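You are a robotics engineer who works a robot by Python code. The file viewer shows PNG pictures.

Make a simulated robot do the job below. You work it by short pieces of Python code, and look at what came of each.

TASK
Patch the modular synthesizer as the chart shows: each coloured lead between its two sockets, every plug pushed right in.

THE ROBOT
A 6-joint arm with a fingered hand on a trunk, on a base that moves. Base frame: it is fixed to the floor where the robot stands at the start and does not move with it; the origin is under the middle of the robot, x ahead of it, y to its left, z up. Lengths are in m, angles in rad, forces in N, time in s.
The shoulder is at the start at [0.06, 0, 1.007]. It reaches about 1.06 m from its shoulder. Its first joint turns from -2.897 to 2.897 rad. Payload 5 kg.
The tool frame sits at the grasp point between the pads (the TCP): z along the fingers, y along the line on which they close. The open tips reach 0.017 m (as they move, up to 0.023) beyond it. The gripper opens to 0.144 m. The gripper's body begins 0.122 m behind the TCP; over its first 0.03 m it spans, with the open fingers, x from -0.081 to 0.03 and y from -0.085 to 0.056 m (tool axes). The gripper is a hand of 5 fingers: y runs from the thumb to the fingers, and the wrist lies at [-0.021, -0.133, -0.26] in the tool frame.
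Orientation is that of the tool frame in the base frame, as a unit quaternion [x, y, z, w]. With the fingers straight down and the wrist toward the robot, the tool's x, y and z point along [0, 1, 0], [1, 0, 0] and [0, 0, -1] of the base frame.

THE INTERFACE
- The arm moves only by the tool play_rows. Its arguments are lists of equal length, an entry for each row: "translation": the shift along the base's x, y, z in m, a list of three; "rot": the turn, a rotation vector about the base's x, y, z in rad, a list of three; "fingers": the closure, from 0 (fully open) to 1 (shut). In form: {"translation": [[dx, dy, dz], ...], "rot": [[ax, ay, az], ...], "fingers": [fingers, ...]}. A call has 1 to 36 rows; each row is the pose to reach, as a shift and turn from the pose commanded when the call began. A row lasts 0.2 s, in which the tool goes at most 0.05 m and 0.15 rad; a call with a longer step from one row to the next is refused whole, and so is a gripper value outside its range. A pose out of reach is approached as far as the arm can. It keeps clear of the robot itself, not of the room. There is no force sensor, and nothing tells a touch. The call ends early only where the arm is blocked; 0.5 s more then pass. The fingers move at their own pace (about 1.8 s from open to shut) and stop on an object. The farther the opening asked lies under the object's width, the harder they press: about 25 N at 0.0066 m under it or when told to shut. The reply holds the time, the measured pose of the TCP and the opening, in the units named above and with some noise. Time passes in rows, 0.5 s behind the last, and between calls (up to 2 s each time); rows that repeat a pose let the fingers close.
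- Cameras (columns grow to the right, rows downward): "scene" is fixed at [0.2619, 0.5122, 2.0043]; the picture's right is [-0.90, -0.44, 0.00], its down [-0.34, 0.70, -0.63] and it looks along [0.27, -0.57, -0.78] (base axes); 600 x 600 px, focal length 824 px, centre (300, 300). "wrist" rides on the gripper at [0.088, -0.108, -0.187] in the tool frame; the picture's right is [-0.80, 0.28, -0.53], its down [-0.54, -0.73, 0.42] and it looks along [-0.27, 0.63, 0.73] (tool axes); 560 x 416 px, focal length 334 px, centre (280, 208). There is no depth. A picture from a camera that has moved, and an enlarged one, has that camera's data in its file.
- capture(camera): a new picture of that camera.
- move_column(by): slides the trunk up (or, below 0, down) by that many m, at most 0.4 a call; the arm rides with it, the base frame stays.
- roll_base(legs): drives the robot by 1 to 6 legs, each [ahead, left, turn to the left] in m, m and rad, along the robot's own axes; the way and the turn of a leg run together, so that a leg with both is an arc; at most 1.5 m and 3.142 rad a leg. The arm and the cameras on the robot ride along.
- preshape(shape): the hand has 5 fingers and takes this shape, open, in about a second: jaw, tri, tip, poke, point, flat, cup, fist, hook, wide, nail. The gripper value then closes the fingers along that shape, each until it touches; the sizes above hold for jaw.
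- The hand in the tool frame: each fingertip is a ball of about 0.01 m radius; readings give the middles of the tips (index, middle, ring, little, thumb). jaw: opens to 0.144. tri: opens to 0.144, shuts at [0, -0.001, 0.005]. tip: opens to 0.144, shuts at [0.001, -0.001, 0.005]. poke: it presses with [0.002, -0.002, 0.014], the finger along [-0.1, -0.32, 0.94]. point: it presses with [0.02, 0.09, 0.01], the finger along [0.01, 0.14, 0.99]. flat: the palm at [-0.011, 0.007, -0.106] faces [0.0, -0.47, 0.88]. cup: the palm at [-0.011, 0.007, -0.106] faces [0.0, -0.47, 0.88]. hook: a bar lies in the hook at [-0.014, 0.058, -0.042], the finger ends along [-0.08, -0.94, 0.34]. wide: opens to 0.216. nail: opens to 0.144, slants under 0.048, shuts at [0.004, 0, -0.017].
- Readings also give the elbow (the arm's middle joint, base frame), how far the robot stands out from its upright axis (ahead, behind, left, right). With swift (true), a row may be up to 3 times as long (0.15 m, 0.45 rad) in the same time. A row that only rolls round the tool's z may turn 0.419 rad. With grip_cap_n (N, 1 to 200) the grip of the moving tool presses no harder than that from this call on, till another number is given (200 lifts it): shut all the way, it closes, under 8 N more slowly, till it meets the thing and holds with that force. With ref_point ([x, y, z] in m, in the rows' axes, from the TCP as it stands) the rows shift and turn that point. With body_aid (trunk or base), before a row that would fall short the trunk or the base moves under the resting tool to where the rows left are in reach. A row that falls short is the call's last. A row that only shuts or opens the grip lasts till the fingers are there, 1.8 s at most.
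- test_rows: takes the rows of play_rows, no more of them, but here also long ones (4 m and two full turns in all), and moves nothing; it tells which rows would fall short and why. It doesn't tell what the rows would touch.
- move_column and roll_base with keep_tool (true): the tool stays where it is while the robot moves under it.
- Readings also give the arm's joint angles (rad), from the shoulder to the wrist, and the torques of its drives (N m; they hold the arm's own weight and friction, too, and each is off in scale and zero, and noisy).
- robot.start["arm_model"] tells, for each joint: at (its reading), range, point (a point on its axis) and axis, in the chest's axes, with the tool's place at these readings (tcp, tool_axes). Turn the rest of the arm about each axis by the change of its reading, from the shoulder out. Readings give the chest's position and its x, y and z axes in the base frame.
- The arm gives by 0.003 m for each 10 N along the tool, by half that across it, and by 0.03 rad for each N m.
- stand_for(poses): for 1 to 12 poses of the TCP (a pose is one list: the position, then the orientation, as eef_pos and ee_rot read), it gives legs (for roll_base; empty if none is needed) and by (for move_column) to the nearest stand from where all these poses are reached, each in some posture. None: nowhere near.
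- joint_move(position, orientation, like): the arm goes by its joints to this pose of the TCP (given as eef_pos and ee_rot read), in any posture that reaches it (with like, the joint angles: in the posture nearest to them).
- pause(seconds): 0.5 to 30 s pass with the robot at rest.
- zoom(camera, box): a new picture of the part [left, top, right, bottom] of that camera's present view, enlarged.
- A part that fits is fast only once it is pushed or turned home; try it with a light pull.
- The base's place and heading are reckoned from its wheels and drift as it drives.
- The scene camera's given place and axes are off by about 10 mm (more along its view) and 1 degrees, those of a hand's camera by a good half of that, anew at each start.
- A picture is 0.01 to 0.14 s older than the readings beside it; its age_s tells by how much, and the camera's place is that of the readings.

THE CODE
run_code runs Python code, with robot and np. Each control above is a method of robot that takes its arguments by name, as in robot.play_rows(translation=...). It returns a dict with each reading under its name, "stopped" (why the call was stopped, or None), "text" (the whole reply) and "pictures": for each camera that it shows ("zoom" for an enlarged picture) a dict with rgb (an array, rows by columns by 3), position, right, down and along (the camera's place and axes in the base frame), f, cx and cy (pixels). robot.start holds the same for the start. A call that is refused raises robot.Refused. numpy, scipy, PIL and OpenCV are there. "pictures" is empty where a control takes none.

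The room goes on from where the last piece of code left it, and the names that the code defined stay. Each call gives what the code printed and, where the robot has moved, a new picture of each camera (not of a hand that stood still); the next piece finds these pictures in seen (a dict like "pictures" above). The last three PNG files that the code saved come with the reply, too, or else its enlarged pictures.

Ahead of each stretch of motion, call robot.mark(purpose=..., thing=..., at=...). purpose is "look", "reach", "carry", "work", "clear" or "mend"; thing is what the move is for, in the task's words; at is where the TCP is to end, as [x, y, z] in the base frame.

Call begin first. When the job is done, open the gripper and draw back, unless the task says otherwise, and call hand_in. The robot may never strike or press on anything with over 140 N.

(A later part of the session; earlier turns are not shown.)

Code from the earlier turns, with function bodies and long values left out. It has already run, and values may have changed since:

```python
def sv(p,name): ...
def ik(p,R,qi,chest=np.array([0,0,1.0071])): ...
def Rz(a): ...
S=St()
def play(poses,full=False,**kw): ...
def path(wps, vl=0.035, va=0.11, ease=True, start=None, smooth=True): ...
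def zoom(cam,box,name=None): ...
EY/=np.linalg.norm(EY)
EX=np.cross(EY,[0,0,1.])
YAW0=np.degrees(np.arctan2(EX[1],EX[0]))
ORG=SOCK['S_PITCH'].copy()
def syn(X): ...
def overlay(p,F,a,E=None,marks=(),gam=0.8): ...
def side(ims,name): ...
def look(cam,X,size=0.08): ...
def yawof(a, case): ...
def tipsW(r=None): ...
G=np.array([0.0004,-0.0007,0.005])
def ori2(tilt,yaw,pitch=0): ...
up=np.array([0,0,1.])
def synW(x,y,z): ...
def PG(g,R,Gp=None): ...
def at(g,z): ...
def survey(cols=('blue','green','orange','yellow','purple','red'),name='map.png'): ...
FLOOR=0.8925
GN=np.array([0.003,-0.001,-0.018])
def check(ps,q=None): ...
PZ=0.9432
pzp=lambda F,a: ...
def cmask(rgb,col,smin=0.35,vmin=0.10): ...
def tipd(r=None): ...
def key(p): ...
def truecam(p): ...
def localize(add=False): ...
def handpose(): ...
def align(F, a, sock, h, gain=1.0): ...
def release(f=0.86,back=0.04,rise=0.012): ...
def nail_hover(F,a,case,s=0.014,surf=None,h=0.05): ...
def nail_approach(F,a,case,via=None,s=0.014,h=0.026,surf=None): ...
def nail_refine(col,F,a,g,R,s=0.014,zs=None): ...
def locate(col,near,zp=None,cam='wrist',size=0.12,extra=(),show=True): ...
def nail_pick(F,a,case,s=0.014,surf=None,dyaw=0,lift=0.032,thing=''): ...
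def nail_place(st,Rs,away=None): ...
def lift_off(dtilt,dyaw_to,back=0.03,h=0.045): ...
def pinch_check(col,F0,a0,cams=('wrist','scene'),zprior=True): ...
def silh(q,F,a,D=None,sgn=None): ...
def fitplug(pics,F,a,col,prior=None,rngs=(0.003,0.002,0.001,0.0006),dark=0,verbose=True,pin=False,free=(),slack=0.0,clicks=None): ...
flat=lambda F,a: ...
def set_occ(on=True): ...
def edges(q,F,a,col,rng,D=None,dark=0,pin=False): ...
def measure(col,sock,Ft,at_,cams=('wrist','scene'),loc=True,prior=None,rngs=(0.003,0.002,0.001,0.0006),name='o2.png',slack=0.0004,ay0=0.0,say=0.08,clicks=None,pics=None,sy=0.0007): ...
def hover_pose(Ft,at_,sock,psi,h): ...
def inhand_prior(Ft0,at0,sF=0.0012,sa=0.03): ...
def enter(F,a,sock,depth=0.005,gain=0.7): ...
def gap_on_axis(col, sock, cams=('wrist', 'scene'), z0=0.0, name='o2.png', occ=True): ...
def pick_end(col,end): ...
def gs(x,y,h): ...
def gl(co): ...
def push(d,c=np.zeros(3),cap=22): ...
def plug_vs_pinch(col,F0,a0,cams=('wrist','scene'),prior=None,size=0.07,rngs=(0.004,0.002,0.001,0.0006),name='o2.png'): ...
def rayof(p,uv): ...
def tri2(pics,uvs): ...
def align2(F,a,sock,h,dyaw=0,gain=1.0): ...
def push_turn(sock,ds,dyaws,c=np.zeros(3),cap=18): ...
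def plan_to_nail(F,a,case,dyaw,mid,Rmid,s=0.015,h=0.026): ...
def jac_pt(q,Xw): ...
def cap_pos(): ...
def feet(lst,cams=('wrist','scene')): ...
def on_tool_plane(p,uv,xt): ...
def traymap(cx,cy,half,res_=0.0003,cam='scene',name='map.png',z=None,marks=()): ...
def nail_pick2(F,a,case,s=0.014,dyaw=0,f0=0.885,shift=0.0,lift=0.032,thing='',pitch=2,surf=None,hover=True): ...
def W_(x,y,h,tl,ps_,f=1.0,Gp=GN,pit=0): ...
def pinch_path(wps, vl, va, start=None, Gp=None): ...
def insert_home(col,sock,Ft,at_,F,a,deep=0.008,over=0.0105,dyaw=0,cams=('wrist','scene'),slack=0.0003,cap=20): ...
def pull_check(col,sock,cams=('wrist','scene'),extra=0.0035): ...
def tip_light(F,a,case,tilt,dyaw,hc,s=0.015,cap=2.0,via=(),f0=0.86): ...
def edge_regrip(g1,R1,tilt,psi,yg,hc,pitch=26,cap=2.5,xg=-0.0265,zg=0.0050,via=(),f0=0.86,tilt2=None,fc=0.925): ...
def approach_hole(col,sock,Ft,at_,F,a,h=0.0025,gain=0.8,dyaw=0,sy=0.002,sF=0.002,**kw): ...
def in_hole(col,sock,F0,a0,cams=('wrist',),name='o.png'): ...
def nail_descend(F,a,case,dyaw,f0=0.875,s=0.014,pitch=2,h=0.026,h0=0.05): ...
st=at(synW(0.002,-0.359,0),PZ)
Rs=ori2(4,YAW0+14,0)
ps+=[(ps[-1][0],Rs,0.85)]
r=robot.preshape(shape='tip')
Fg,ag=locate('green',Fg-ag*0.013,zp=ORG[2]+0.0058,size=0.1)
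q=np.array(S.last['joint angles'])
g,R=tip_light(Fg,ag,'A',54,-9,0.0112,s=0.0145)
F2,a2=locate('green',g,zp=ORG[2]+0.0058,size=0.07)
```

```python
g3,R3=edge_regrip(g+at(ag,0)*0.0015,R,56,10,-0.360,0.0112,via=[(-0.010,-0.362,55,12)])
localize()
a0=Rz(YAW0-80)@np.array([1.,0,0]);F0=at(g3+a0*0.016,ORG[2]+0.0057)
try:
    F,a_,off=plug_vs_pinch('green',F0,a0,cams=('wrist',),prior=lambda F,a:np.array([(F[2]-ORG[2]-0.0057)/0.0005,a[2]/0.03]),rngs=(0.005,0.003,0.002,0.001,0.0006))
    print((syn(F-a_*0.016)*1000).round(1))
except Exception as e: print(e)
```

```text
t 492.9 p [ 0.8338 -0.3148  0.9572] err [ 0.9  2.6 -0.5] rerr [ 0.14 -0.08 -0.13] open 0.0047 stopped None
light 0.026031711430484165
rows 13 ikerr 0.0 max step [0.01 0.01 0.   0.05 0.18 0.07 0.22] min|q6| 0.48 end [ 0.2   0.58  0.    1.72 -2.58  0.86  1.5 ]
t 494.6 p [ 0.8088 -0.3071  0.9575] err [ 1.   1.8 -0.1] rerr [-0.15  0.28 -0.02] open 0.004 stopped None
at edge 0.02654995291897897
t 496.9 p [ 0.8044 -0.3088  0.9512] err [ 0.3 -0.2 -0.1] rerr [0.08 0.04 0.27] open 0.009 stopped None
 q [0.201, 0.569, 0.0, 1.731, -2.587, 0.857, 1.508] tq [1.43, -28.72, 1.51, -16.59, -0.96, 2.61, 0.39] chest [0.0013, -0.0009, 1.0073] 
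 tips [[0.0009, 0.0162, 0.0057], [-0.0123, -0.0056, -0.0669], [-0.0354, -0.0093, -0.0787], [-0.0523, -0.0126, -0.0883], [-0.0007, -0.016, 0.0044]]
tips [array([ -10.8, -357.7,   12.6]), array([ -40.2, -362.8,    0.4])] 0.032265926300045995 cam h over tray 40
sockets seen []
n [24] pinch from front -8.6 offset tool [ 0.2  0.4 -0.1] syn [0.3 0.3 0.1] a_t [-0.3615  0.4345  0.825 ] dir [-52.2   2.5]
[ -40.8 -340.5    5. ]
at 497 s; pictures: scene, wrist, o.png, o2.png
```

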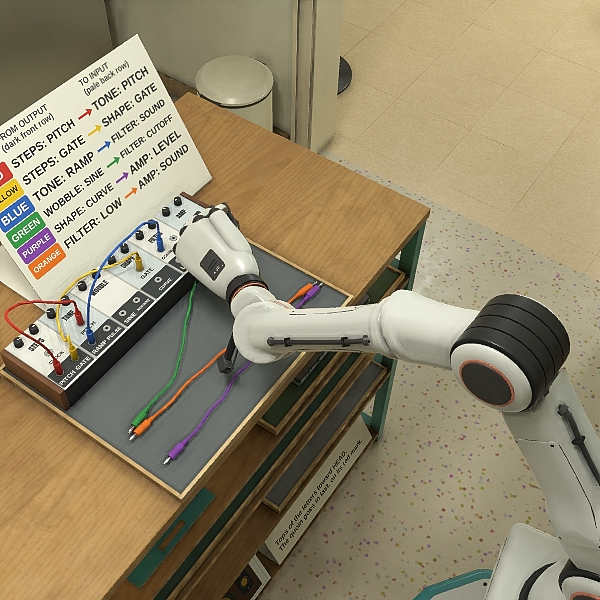

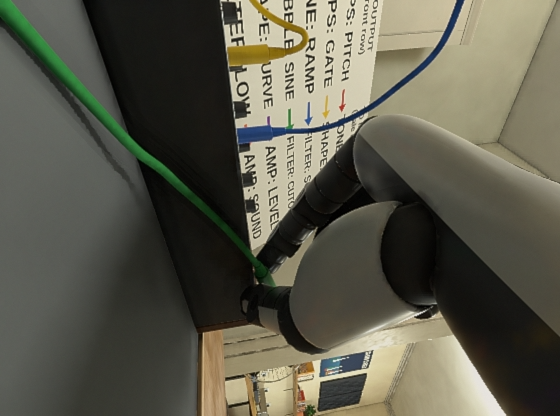

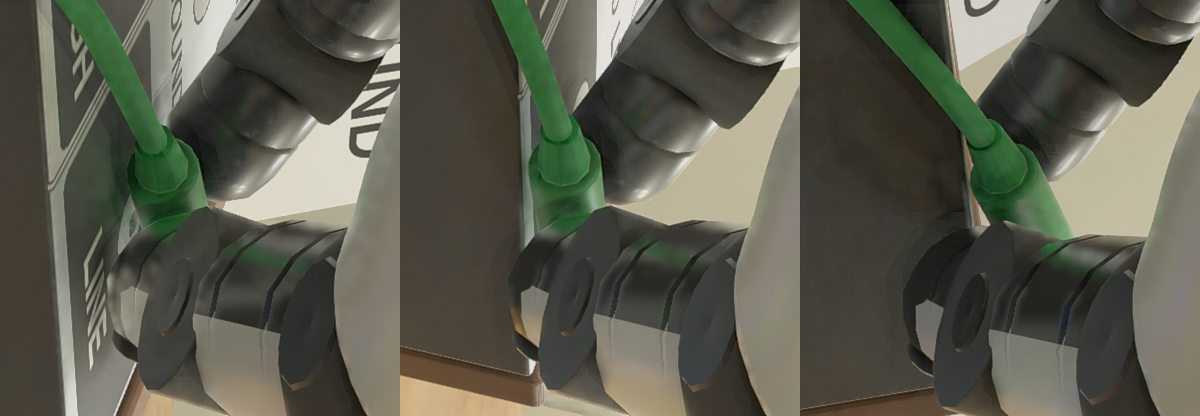

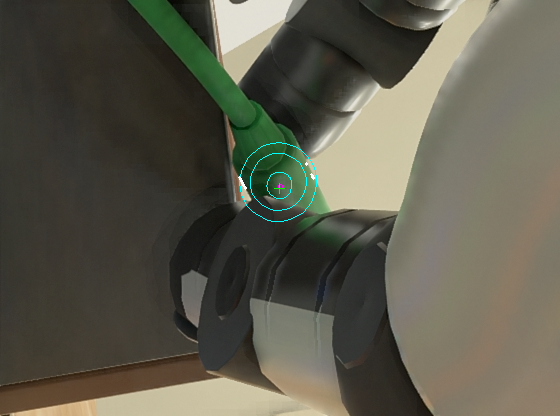

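```python
r=play([(S.p,S.R,1.0)],True,grip_cap_n=10)
at0=np.array([-0.56,0.01,0.83]);at0/=np.linalg.norm(at0);Ft0=G+at0*0.0175
Ph,Rh=hover_pose(Ft0,at0,'CUTOFF',-13,0.010)
robot.mark(purpose='carry',thing='green lead, right plug to FILTER: CUTOFF',at=Ph.tolist())
Rm=ori2(50,YAW0+6,18)
r=play(path([(PG(g3+up*0.025+EY*0.006-EX*0.003,Rm),Rm,1.0)],vl=0.012),True,grip_cap_n=14)
print(tipd())
if tipd()>0.021:
    gh=Ph+Rh@G
    ps=pinch_path([(synW(0.0,-0.335,0.050),ori2(5,YAW0-4,4),1.0),(gh+up*0.004,Rh,1.0)],0.018,0.11)+[(Ph,Rh,1.0)];check(ps)
    r=play(ps,True)
    Ft,at_,F,a_=measure('green','CUTOFF',Ft0,at0,prior=inhand_prior(Ft0,at0,sF=0.003,sa=0.08),slack=0.0003,say=0.2,sy=0.002,rngs=(0.004,0.003,0.002,0.001,0.0006))
```

```text
t 498.1 p [ 0.8043 -0.309   0.9511] err [ 0.2 -0.4 -0.2] rerr [0.08 0.04 0.27] open 0.0056 stopped None
 q [0.201, 0.569, 0.0, 1.731, -2.587, 0.857, 1.508] tq [1.23, -28.56, 1.39, -16.83, -0.93, 2.76, 0.36] chest [0.0014, -0.0009, 1.0073] 
 tips [[0.0006, 0.0128, 0.0056], [-0.0121, -0.0053, -0.0747], [-0.0354, -0.0103, -0.086], [-0.0513, -0.0099, -0.0939], [0.0, -0.0142, 0.0039]]
t 499.6 p [ 0.8016 -0.3028  0.9751] err [-0.9 -0.3 -1.7] rerr [ 0.07 -0.15  0.22] open 0.0056 stopped None
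 q [0.192, 0.513, 0.0, 1.625, -2.098, 0.642, 1.138] tq [1.12, -28.49, 1.62, -17.98, -1.13, 1.7, 0.43] chest [0.0014, -0.0009, 1.0073] 
 tips [[0.0006, 0.0128, 0.0056], [-0.012, -0.0032, -0.083], [-0.0352, -0.0055, -0.0925], [-0.0528, -0.0074, -0.1], [0.0, -0.0142, 0.0039]]
0.02706011825546962
rows 17 ikerr 0.0 max step [0.03 0.07 0.   0.12 0.37 0.13 0.31] min|q6| 0.45 end [ 0.54  1.12  0.    0.38  0.3   1.28 -0.47]
t 504.3 p [ 0.8771 -0.2779  0.9868] err [ 0.   0.9 -0.7] rerr [-0.21 -0.23  0.32] open 0.0063 stopped None
 q [0.543, 1.082, 0.0, 0.452, 0.325, 1.25, -0.483] tq [1.4, -37.21, 1.59, -18.64, 1.29, -0.66, 0.12] chest [0.0005, -0.002, 1.0084] 
 tips [[0.0006, 0.0128, 0.0056], [-0.0124, -0.0028, -0.0844], [-0.0352, -0.0055, -0.0925], [-0.0528, -0.0078, -0.101], [0.0011, -0.0143, 0.0038]]
sockets seen ['SINE', 'HIGH', 'LOW', 'CURVE']
dv mrad/mm [ 0.9 -1.3  0.9 -2.2 -0.8 -0.1] rms 0.21
green F [ 0.8736 -0.2813  0.9678] a [-0.1257 -0.2514 -0.9597] n [23, 20] mad 0.23 sd mm [0.46 0.16 0.51] deg [0.6 0.6] {} [[-0.2 -0.  -0.1]]
tool F [-0.0169 -0.002   0.0124] a [-0.7686 -0.0228  0.6393] in-hand angle 39.8 pinch from front 18.1 offset [-3.4 -0.9 -4.1]
tip-socket mm (syn) [-4.33 -9.97 12.23] tilt deg [ -5.  -15.3]
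at 505 s; pictures: scene, wrist, o2.png
```

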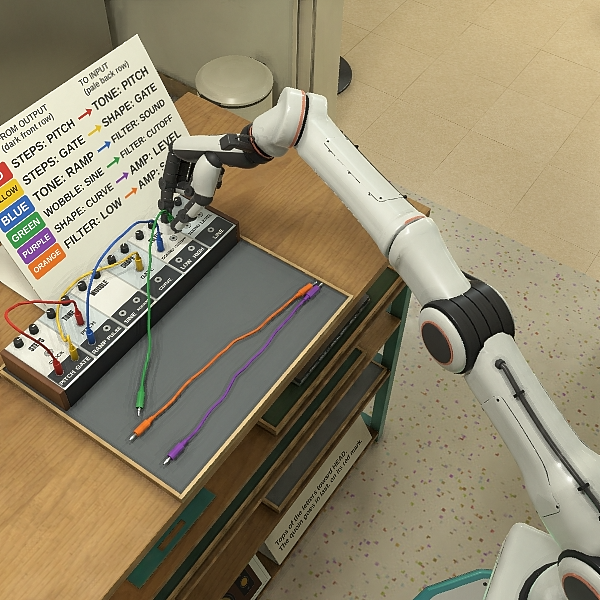

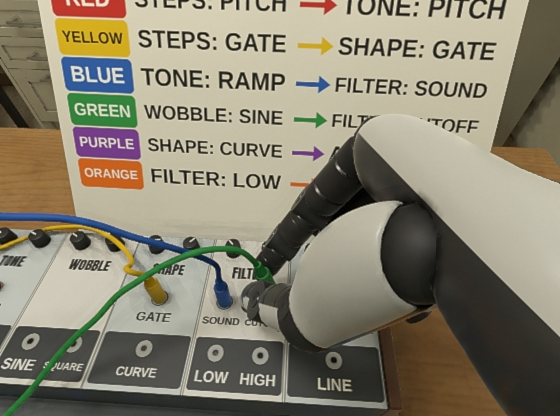

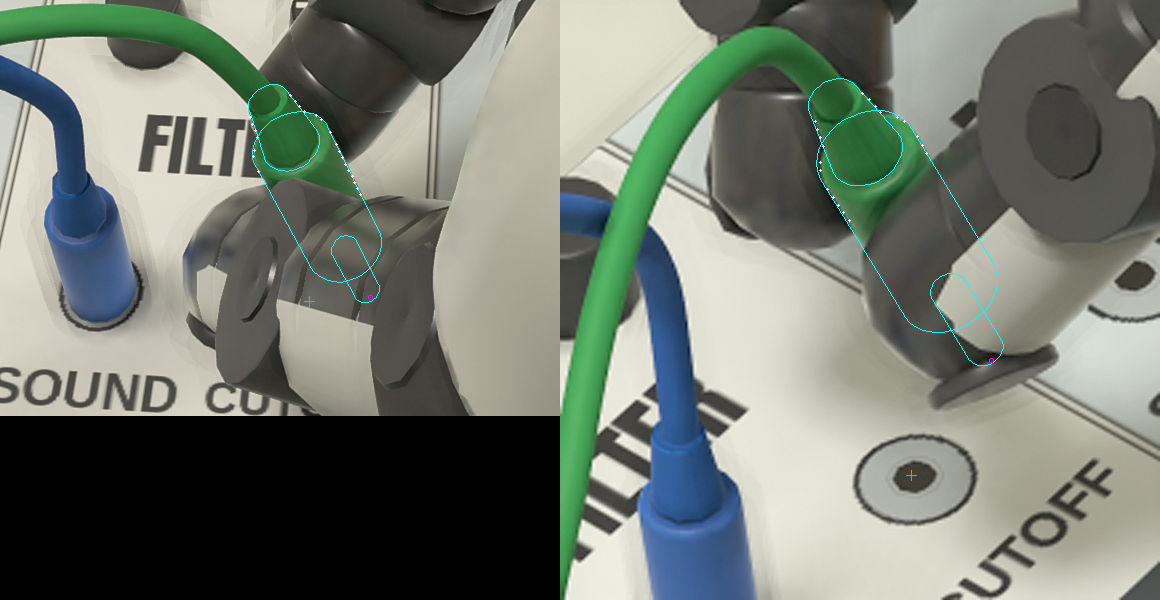

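```python
p1=look('wrist',F-a_*0.008,0.05);p2=look('scene',F-a_*0.008,0.06)
side([overlay(p1,None,None,None,tipsW(),gam=0.6),overlay(p2,None,None,None,tipsW(),gam=0.6)],'a.png')
for ang in (40,48,56):
    atx=np.array([-np.cos(np.radians(ang)),0.0,np.sin(np.radians(ang))]);Ftx=G+atx*0.0175
    measure('green','CUTOFF',Ftx,atx,loc=False,prior=inhand_prior(Ftx,atx,sF=0.002,sa=0.08),slack=0.0003,say=0.2,sy=0.001,rngs=(0.003,0.002,0.001,0.0006),pics=[p1,p2],name='b%d.png'%ang)
```

```text
green F [ 0.8757 -0.281   0.9663] a [-0.0777 -0.2408 -0.9675] n [26, 1] mad 0.15 sd mm [1.78 0.62 0.87] deg [2.  3.5] {} [[ 0.  0. -0.]]
tool F [-0.0168 -0.0002  0.0142] a [-0.7504  0.0182  0.6608] in-hand angle 41.4 pinch from front 19.0 offset [-3.   0.2 -3.4]
tip-socket mm (syn) [-1.67 -9.1  10.69] tilt deg [ -2.4 -14.3]
green F [ 0.8739 -0.2813  0.9676] a [-0.1158 -0.2527 -0.9606] n [24, 20] mad 0.26 sd mm [0.45 0.17 0.49] deg [0.6 0.6] {} [[-0.2 -0.1 -0.1]]
tool F [-0.0169 -0.0017  0.0126] a [-0.7672 -0.0131  0.6413] in-hand angle 39.9 pinch from front 18.1 offset [-3.4 -0.8 -4. ]
tip-socket mm (syn) [-3.84 -9.95 12.08] tilt deg [ -4.5 -15.3]
green F [ 0.8738 -0.2813  0.9676] a [-0.12   -0.2536 -0.9598] n [24, 20] mad 0.23 sd mm [0.45 0.16 0.49] deg [0.6 0.6] {} [[-0.2 -0.1 -0.1]]
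tool F [-0.0169 -0.0018  0.0126] a [-0.7687 -0.0167  0.6394] in-hand angle 39.8 pinch from front 18.2 offset [-3.4 -0.8 -4.1]
tip-socket mm (syn) [ -4.   -10.01  12.1 ] tilt deg [ -4.7 -15.4]
at 505 s; pictures: b40.png, b48.png, b56.png
```

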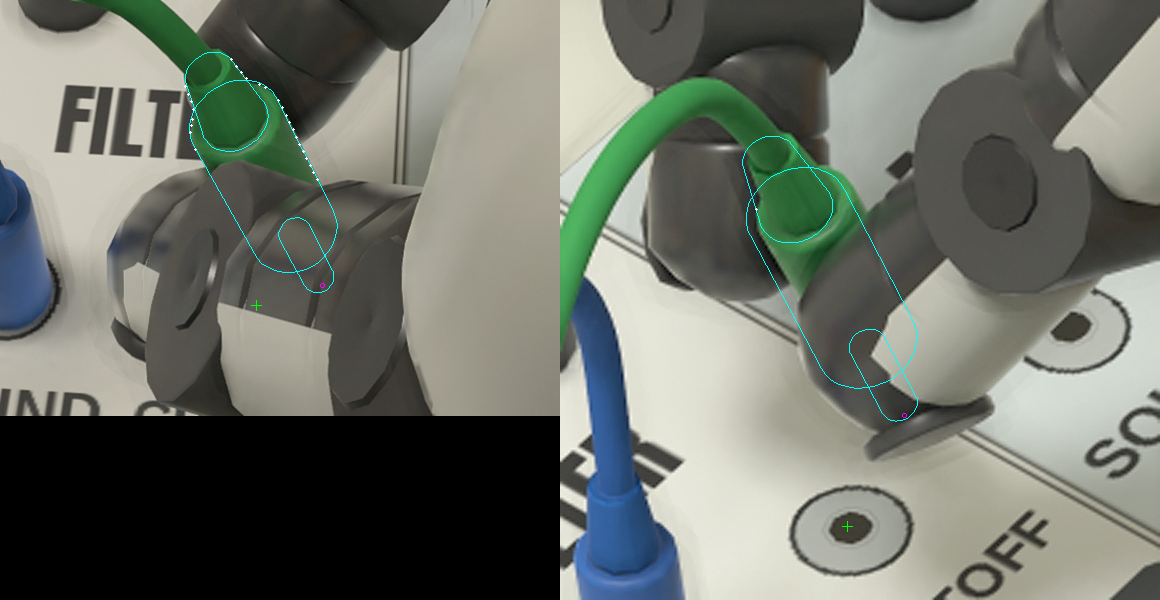

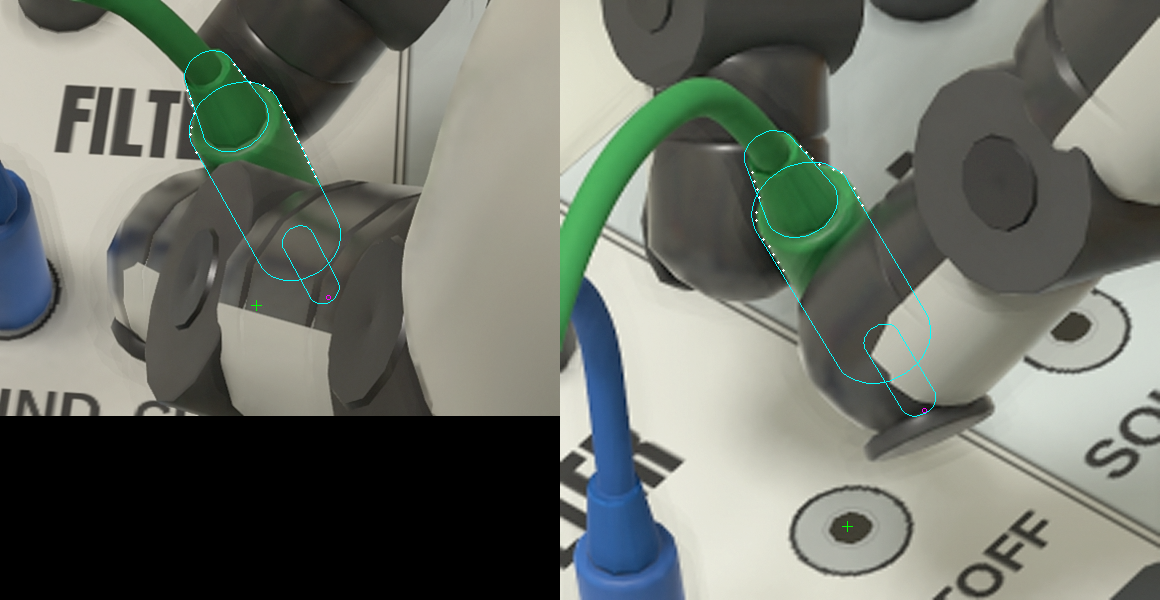

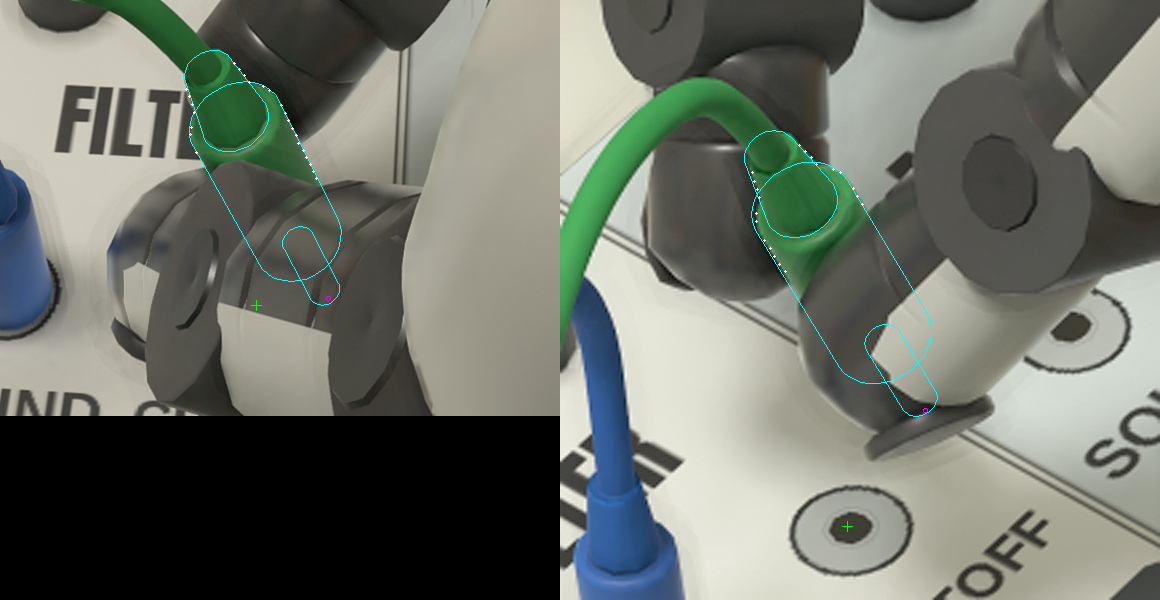

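```python
Ft,at_,F,a_=approach_hole('green','CUTOFF',Ft,at_,F,a_,h=0.0045,gain=0.7)
sv(zoom('scene',[120,120,300,300]),'s.png')
print(tipd(),S.R[:,2]@EY)
```

```text
t 506.0 p [ 0.8808 -0.2755  0.9809] err [ 1.   0.1 -0.4] rerr [-0.16 -0.14  0.07] open 0.0044 stopped None
 q [0.586, 1.096, 0.0, 0.536, 0.581, 1.222, -0.574] tq [1.12, -38.2, 1.48, -18.28, 1.6, -0.08, 0.08] chest [0.0004, -0.002, 1.0084] 
 tips [[0.0012, 0.0134, 0.0056], [-0.0124, -0.0028, -0.0844], [-0.0352, -0.0055, -0.0925], [-0.0528, -0.0078, -0.101], [0.0002, -0.0131, 0.0031]]
sockets seen ['PULSE', 'SINE', 'LINE', 'HIGH', 'LOW', 'CURVE']
dv mrad/mm [-0.1  0.3  0.8 -0.2  0.2  0.1] rms 0.23
green F [ 0.8794 -0.2751  0.9606] a [-0.0362 -0.0838 -0.9958] n [24, 24] mad 0.31 sd mm [0.37 0.19 0.44] deg [0.5 0.4] {} [[-0.2  0.  -0.1]]
tool F [-0.0145 -0.0015  0.0139] a [-0.7719 -0.0144  0.6355] in-hand angle 39.5 pinch from front 17.1 offset [-1.6 -0.5 -2. ]
tip-socket mm (syn) [ 1.42 -0.5   4.59] tilt deg [-1.4 -5. ]
0.026636441203734408 0.6923616885355803
at 506 s; pictures: scene, wrist, o2.png, s.png
```

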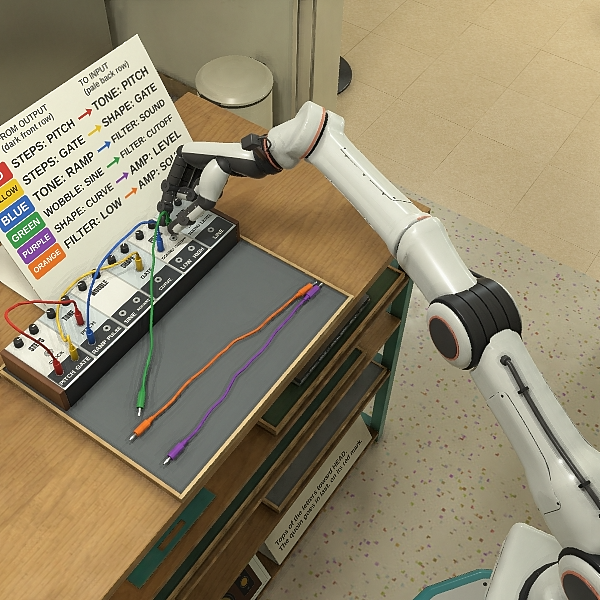

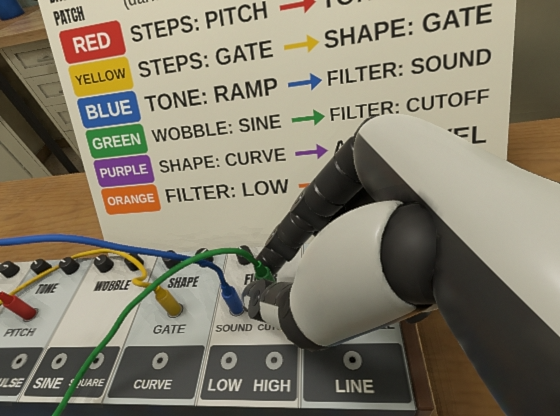

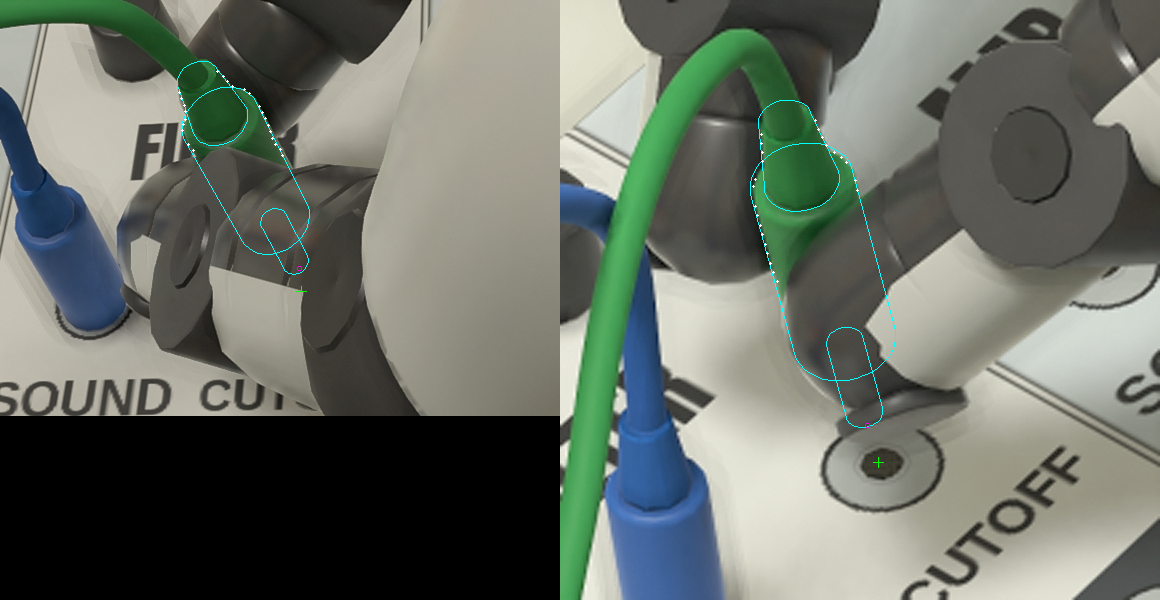

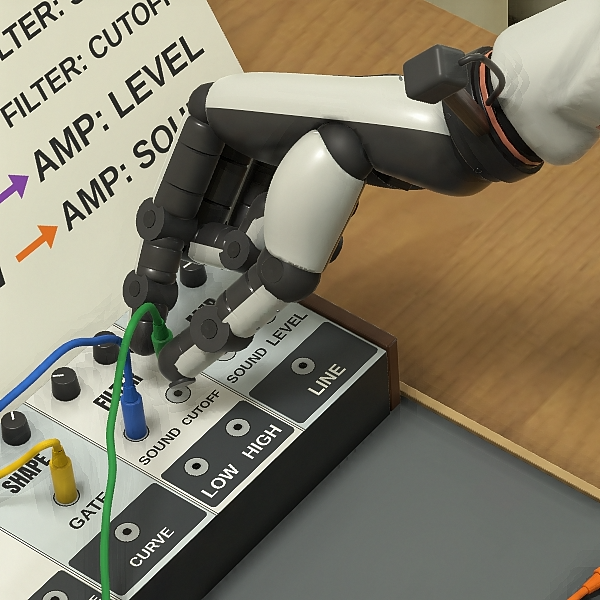

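```python
Ft,at_,F,a_=approach_hole('green','CUTOFF',Ft,at_,F,a_,h=0.0018,gain=0.55)
print(tipd())
```

```text
t 506.9 p [ 0.878  -0.2762  0.9784] err [ 0.2  0.3 -0.2] rerr [-0.06  0.14  0.01] open 0.0038 stopped None
 q [0.599, 1.098, 0.0, 0.562, 0.637, 1.227, -0.599] tq [0.96, -37.71, 1.27, -18.82, 1.75, 0.27, 0.07] chest [0.0005, -0.0021, 1.0084] 
 tips [[0.0008, 0.0122, 0.0062], [-0.0124, -0.0028, -0.0844], [-0.0352, -0.0055, -0.0925], [-0.0528, -0.0078, -0.101], [0.0008, -0.014, 0.0032]]
sockets seen ['PULSE', 'SINE', 'LINE', 'HIGH', 'LOW', 'CURVE']
dv mrad/mm [ 0.5 -1.2 -0.2 -0.3 -1.2 -0.6] rms 0.2
green F [ 0.8775 -0.2741  0.958 ] a [-0.0187 -0.0399 -0.999 ] n [21, 24] mad 0.22 sd mm [0.34 0.18 0.4 ] deg [0.5 0.3] {} [[-0.2  0.1 -0.2]]
tool F [-0.0154 -0.0019  0.0155] a [-0.7741 -0.0114  0.6329] in-hand angle 39.3 pinch from front 18.9 offset [-1.2 -0.9 -1.4]
tip-socket mm (syn) [-0.43  0.83  1.92] tilt deg [-0.7 -2.4]
0.026371196408202645
at 507 s; pictures: scene, wrist, o2.png
```

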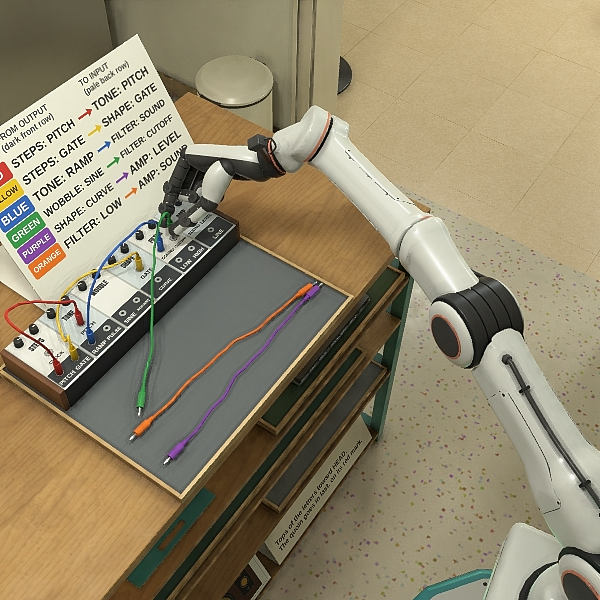

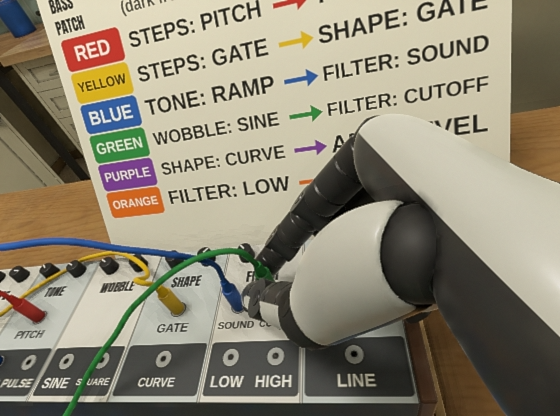

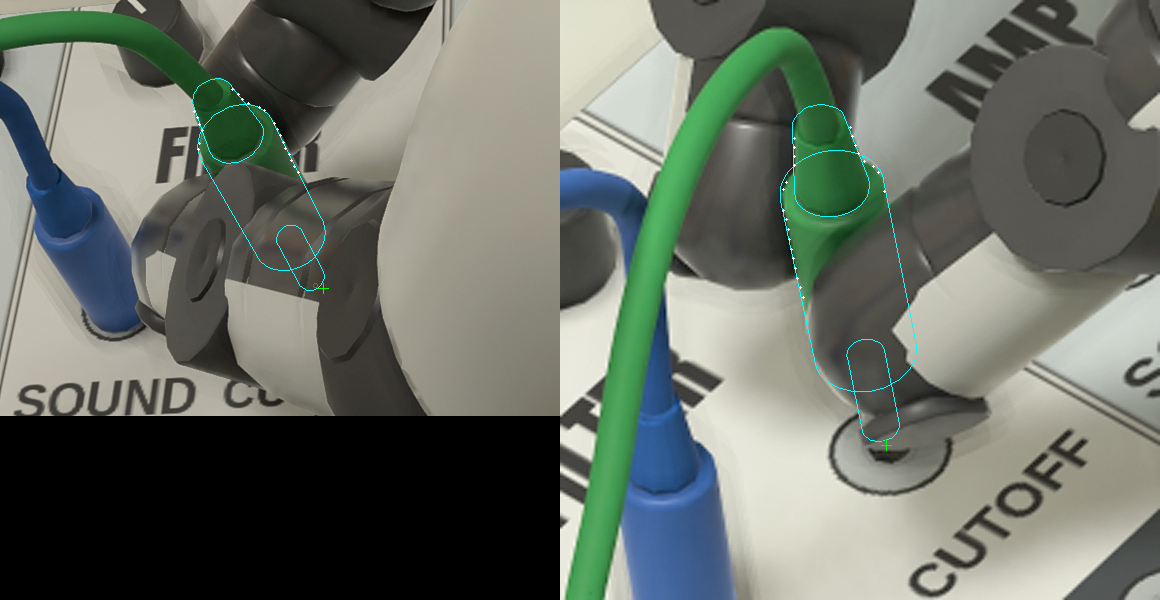

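```python
Ft,at_,F,a_,ok=insert_home('green','CUTOFF',Ft,at_,F,a_,deep=0.0085,cap=19)
```

```text
t 508.7 p [ 0.8795 -0.277   0.9684] err [1.4 0.4 0.2] rerr [-0.06  0.14  0.01] open 0.0047 stopped None
 q [0.599, 1.101, 0.0, 0.579, 0.653, 1.213, -0.614] tq [1.09, -35.61, 1.47, -17.12, 1.29, 0.01, -0.1] chest [0.0003, -0.002, 1.0084] 
 tips [[0.002, 0.0128, 0.006], [-0.0124, -0.0028, -0.0844], [-0.0352, -0.0055, -0.0925], [-0.0528, -0.0078, -0.101], [0.001, -0.0129, 0.0041]]
sockets seen ['PULSE', 'SINE', 'LINE', 'HIGH', 'LOW', 'CURVE']
dv mrad/mm [ 1.   1.   0.1  0.3 -0.5  0.3] rms 0.21
green F [ 0.8774 -0.2747  0.949 ] a [-0.043  -0.0343 -0.9985] n [24, 22] mad 0.25 sd mm [0.35 0.17 0.4 ] deg [0.5 0.4] {} [[-0.2 -0.1 -0.1]]
tool F [-0.0134 -0.0039  0.0143] a [-0.7752 -0.0365  0.6307] in-hand angle 39.1 pinch from front 16.7 offset [-0.9 -2.6 -1.2]
tip-socket mm (syn) [-0.8   0.25 -7.12] tilt deg [-2.2 -2.3]
t 510.5 p [ 0.879  -0.2771  0.9592] err [1.4 0.7 9.1] rerr [-0.04 -0.34  0.06] open 0.0049 stopped None
 q [0.602, 1.107, 0.0, 0.6, 0.681, 1.196, -0.642] tq [1.19, -25.86, 1.3, -11.32, -0.73, -1.25, -0.62] chest [0.0009, -0.0012, 1.0077] 
 tips [[0.0017, 0.012, 0.0066], [-0.0124, -0.0028, -0.0844], [-0.0339, -0.0055, -0.0934], [-0.0519, -0.0072, -0.1001], [0.0015, -0.0131, 0.0041]]
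sockets seen ['SINE', 'SQUARE', 'HIGH', 'LOW', 'CURVE']
dv mrad/mm [ 0.7 -0.6 -0.2 -0.8 -0.4  0.7] rms 0.19
green CUTOFF gap mm -1.06 tilt [-0.9 -1. ] n [23, 24]
tipd 0.02522498761149349
at 510 s; pictures: scene, wrist, o.png, o2.png
```

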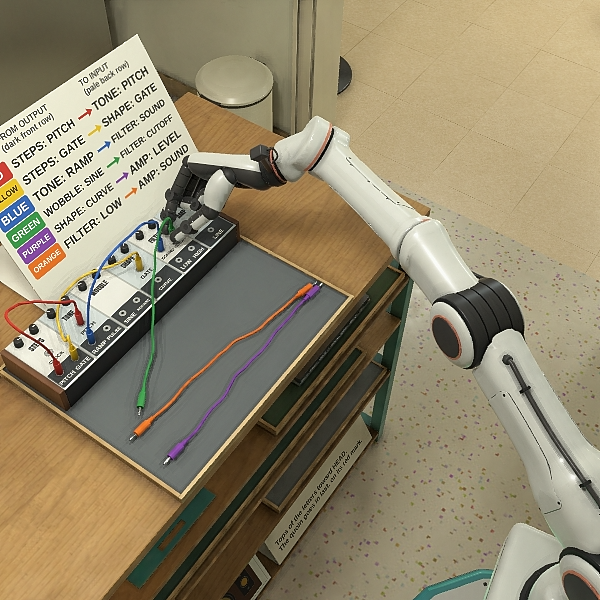

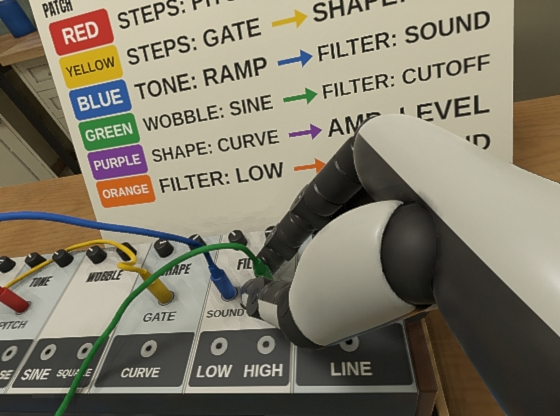

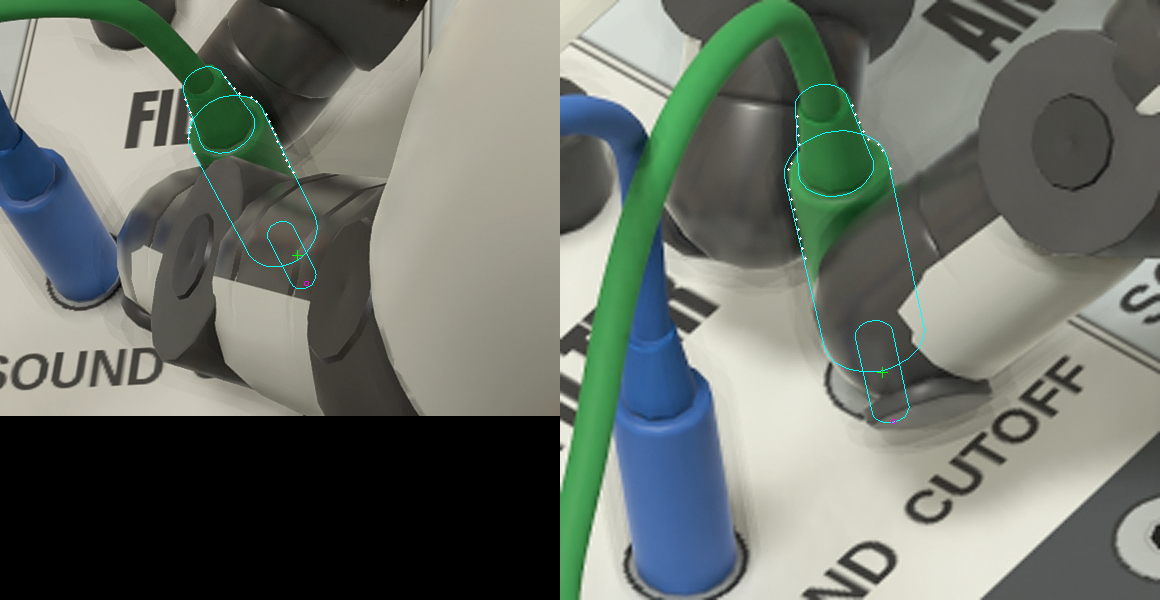

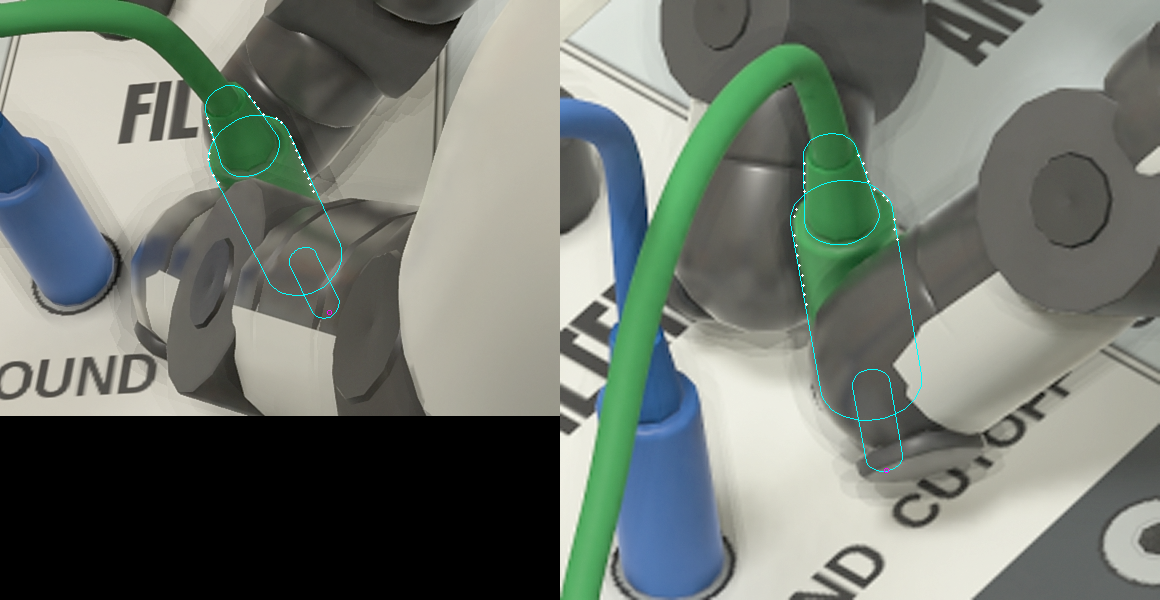

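```python
pull_check('green','CUTOFF')
PL=survey(cols=('green','orange','purple'),name='tmp.png')
traymap(-0.13,-0.10,0.13)
```

```text
t 511.7 p [ 0.8786 -0.2774  0.9616] err [ 1.   0.4 -1.1] rerr [-0.15  0.2   0.12] open 0.0039 stopped None
 q [0.6, 1.101, 0.0, 0.595, 0.661, 1.204, -0.627] tq [0.96, -38.67, 1.5, -18.76, 1.96, 0.5, 0.04] chest [0.0015, -0.001, 1.0074] 
 tips [[0.0004, 0.012, 0.0058], [-0.0124, -0.0028, -0.0844], [-0.0343, -0.006, -0.0926], [-0.053, -0.0071, -0.1002], [0.0005, -0.0146, 0.004]]
sockets seen ['PULSE', 'SINE', 'SQUARE', 'LINE', 'HIGH', 'LOW', 'CURVE']
dv mrad/mm [ 0.8  0.1  1.2 -0.8 -0.2  0.7] rms 0.24
green CUTOFF gap mm -0.99 tilt [-0.5 -0.6] n [21, 21]
green centre [-295.3   36.2] dir 90.5 n 16
green centre [-111.1  -51.7] dir 122.3 n 56
orange centre [-289.2  -78.7] dir 68.2 n 5
orange centre [-293.3  -40.1] dir -104.3 n 11
orange centre [-192.2 -381.5] dir -101.4 n 42
orange centre [-144.2  -15.3] dir 87.2 n 56
purple centre [-210.7  -14.5] dir 88.1 n 56
purple centre [-205.  -384.7] dir -94.3 n 55
at 512 s; pictures: scene, wrist, o.png, tmp.png, map.png
```

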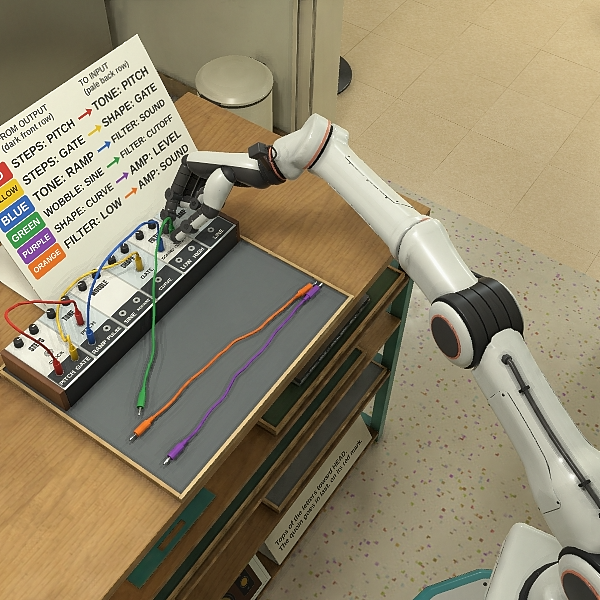

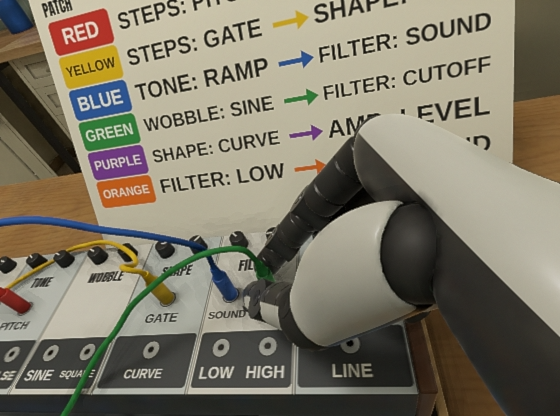

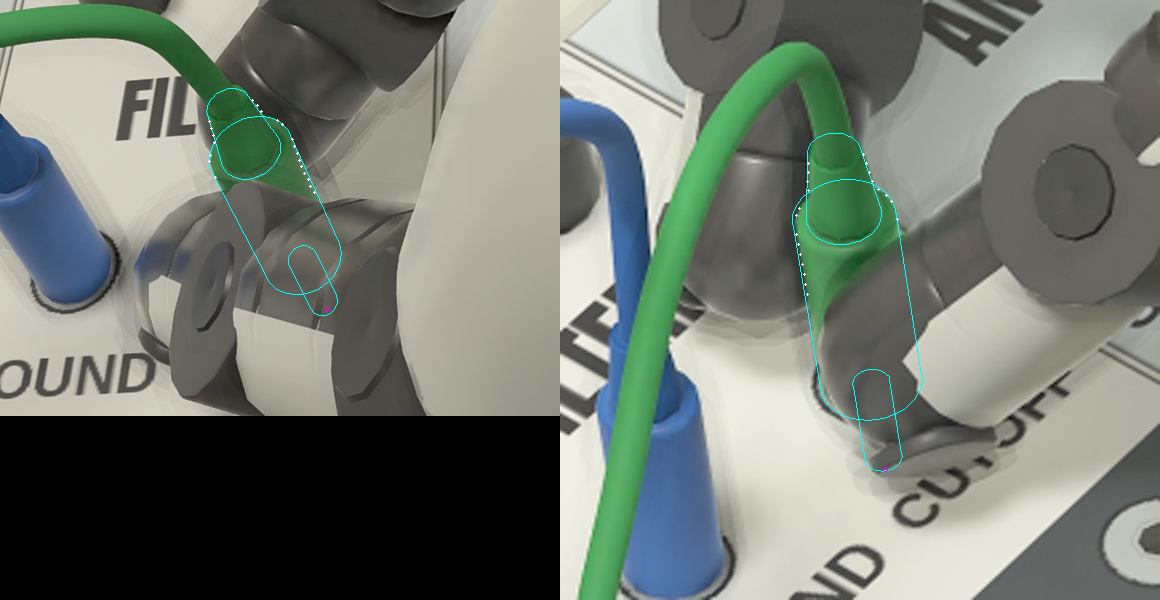

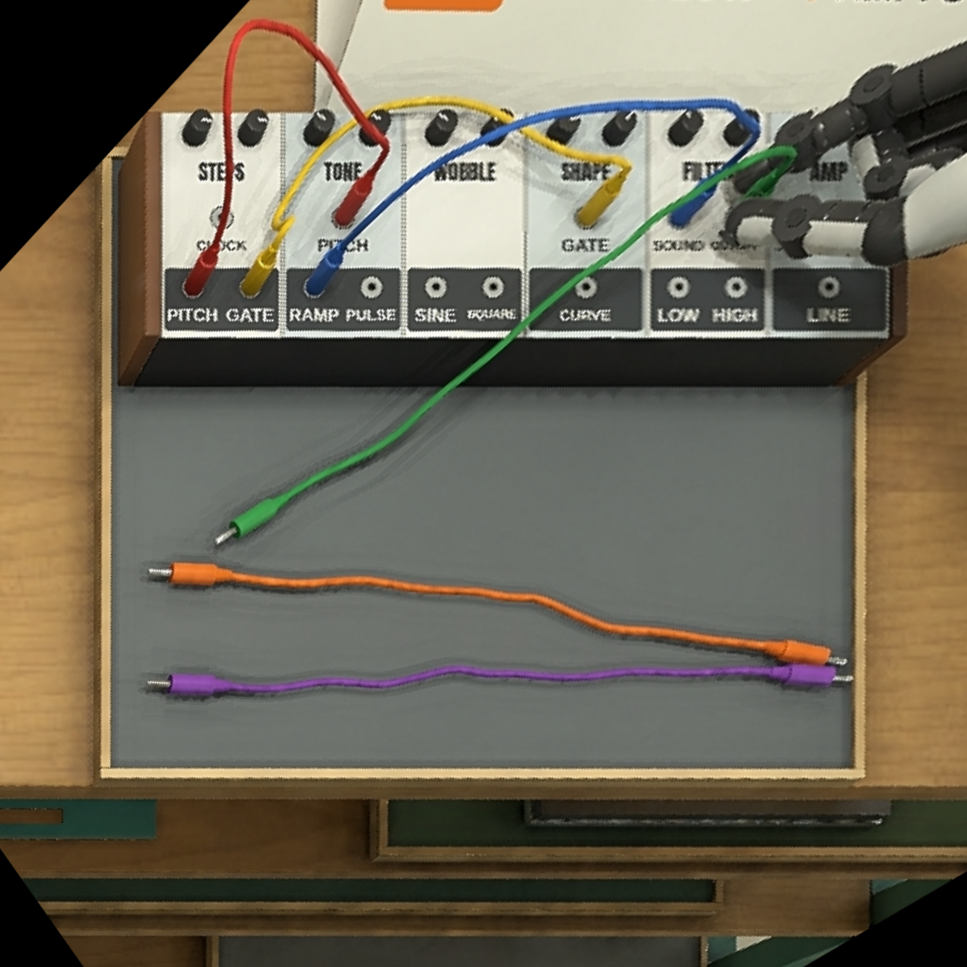

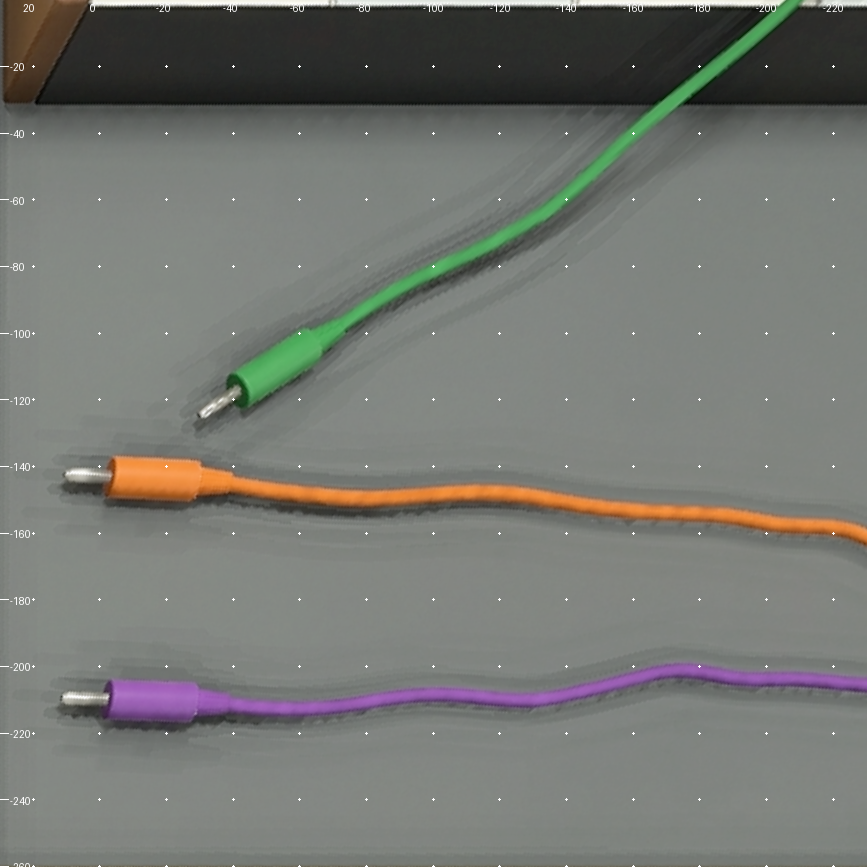

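```python
Fg,ag=min(PL['green'],key=lambda x:abs(syn(x[0])[0]+0.115))
print(syn(Fg),yawof(ag,'B')-YAW0)
g,R=plan_to_nail(Fg,ag,'B',-5,None,None,s=0.0145,h=0.05)
ps=[(S.p-up*0.002,S.R,1.0),(S.p-up*0.002,S.R,0.86)]
Ra=ori2(-34,YAW0-10);Rb=ori2(-4,YAW0+22)
wp=[(synW(0.036,-0.331,0.033),S.R,0.86),(synW(0.015,-0.343,0.058),Ra,0.86),(synW(-0.06,-0.31,0.07),ori2(-20,YAW0+2),0.7),(synW(-0.135,-0.17,0.05),Rb,0.3),(g+up*0.018,R,0.0)]
ps+=pinch_path(wp,0.026,0.11,start=ps[-1]);q=check(ps)
robot.mark(purpose='clear',thing='green plug in FILTER: CUTOFF',at=ps[-1][0].tolist())
play(ps,True)
robot.mark(purpose='reach',thing='green lead, free plug',at=PG(at(g,FLOOR+0.0105),R,GN).tolist())
r=robot.preshape(shape='nail');S.f=0.0;S.last=r
Fg,ag=locate('green',Fg-ag*0.013,size=0.08)
print([(syn(t_)*1000).round(1) for t_ in tipsW()],tipd())
```

```text
[-0.1181 -0.0407 -0.0444] 32.329538900614665
rows 22 ikerr 0.0 max step [0.05 0.15 0.   0.24 0.15 0.07 0.1 ] min|q6| 0.83 end [ 0.1   0.45  0.    1.42  0.18  0.83 -0.88]
t 518.0 p [0.7696 0.0041 0.9652] err [ 2.2  0.8 -0.3] rerr [ 0.25 -0.04 -0.17] open 0.1386 stopped None
 q [0.101, 0.443, 0.0, 1.428, 0.188, 0.822, -0.878] tq [1.2, -27.02, 1.4, -18.67, 0.65, -1.22, 0.15] chest [0.0019, 0.0008, 1.0087] 
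 tips [[-0.0002, 0.0809, 0.0041], [-0.0119, -0.0051, -0.0665], [-0.0347, -0.0101, -0.0774], [-0.0517, -0.0121, -0.088], [0.0002, -0.0826, 0.0034]]
green centre [-110.   -52.1  -44.7] dir [122.3   0.4] n 56
[array([-35.5, -15.1,  19. ]), array([-181.1,  -89.4,   19.4])] 0.163501987755501
at 519 s; pictures: scene, wrist, o.png
```

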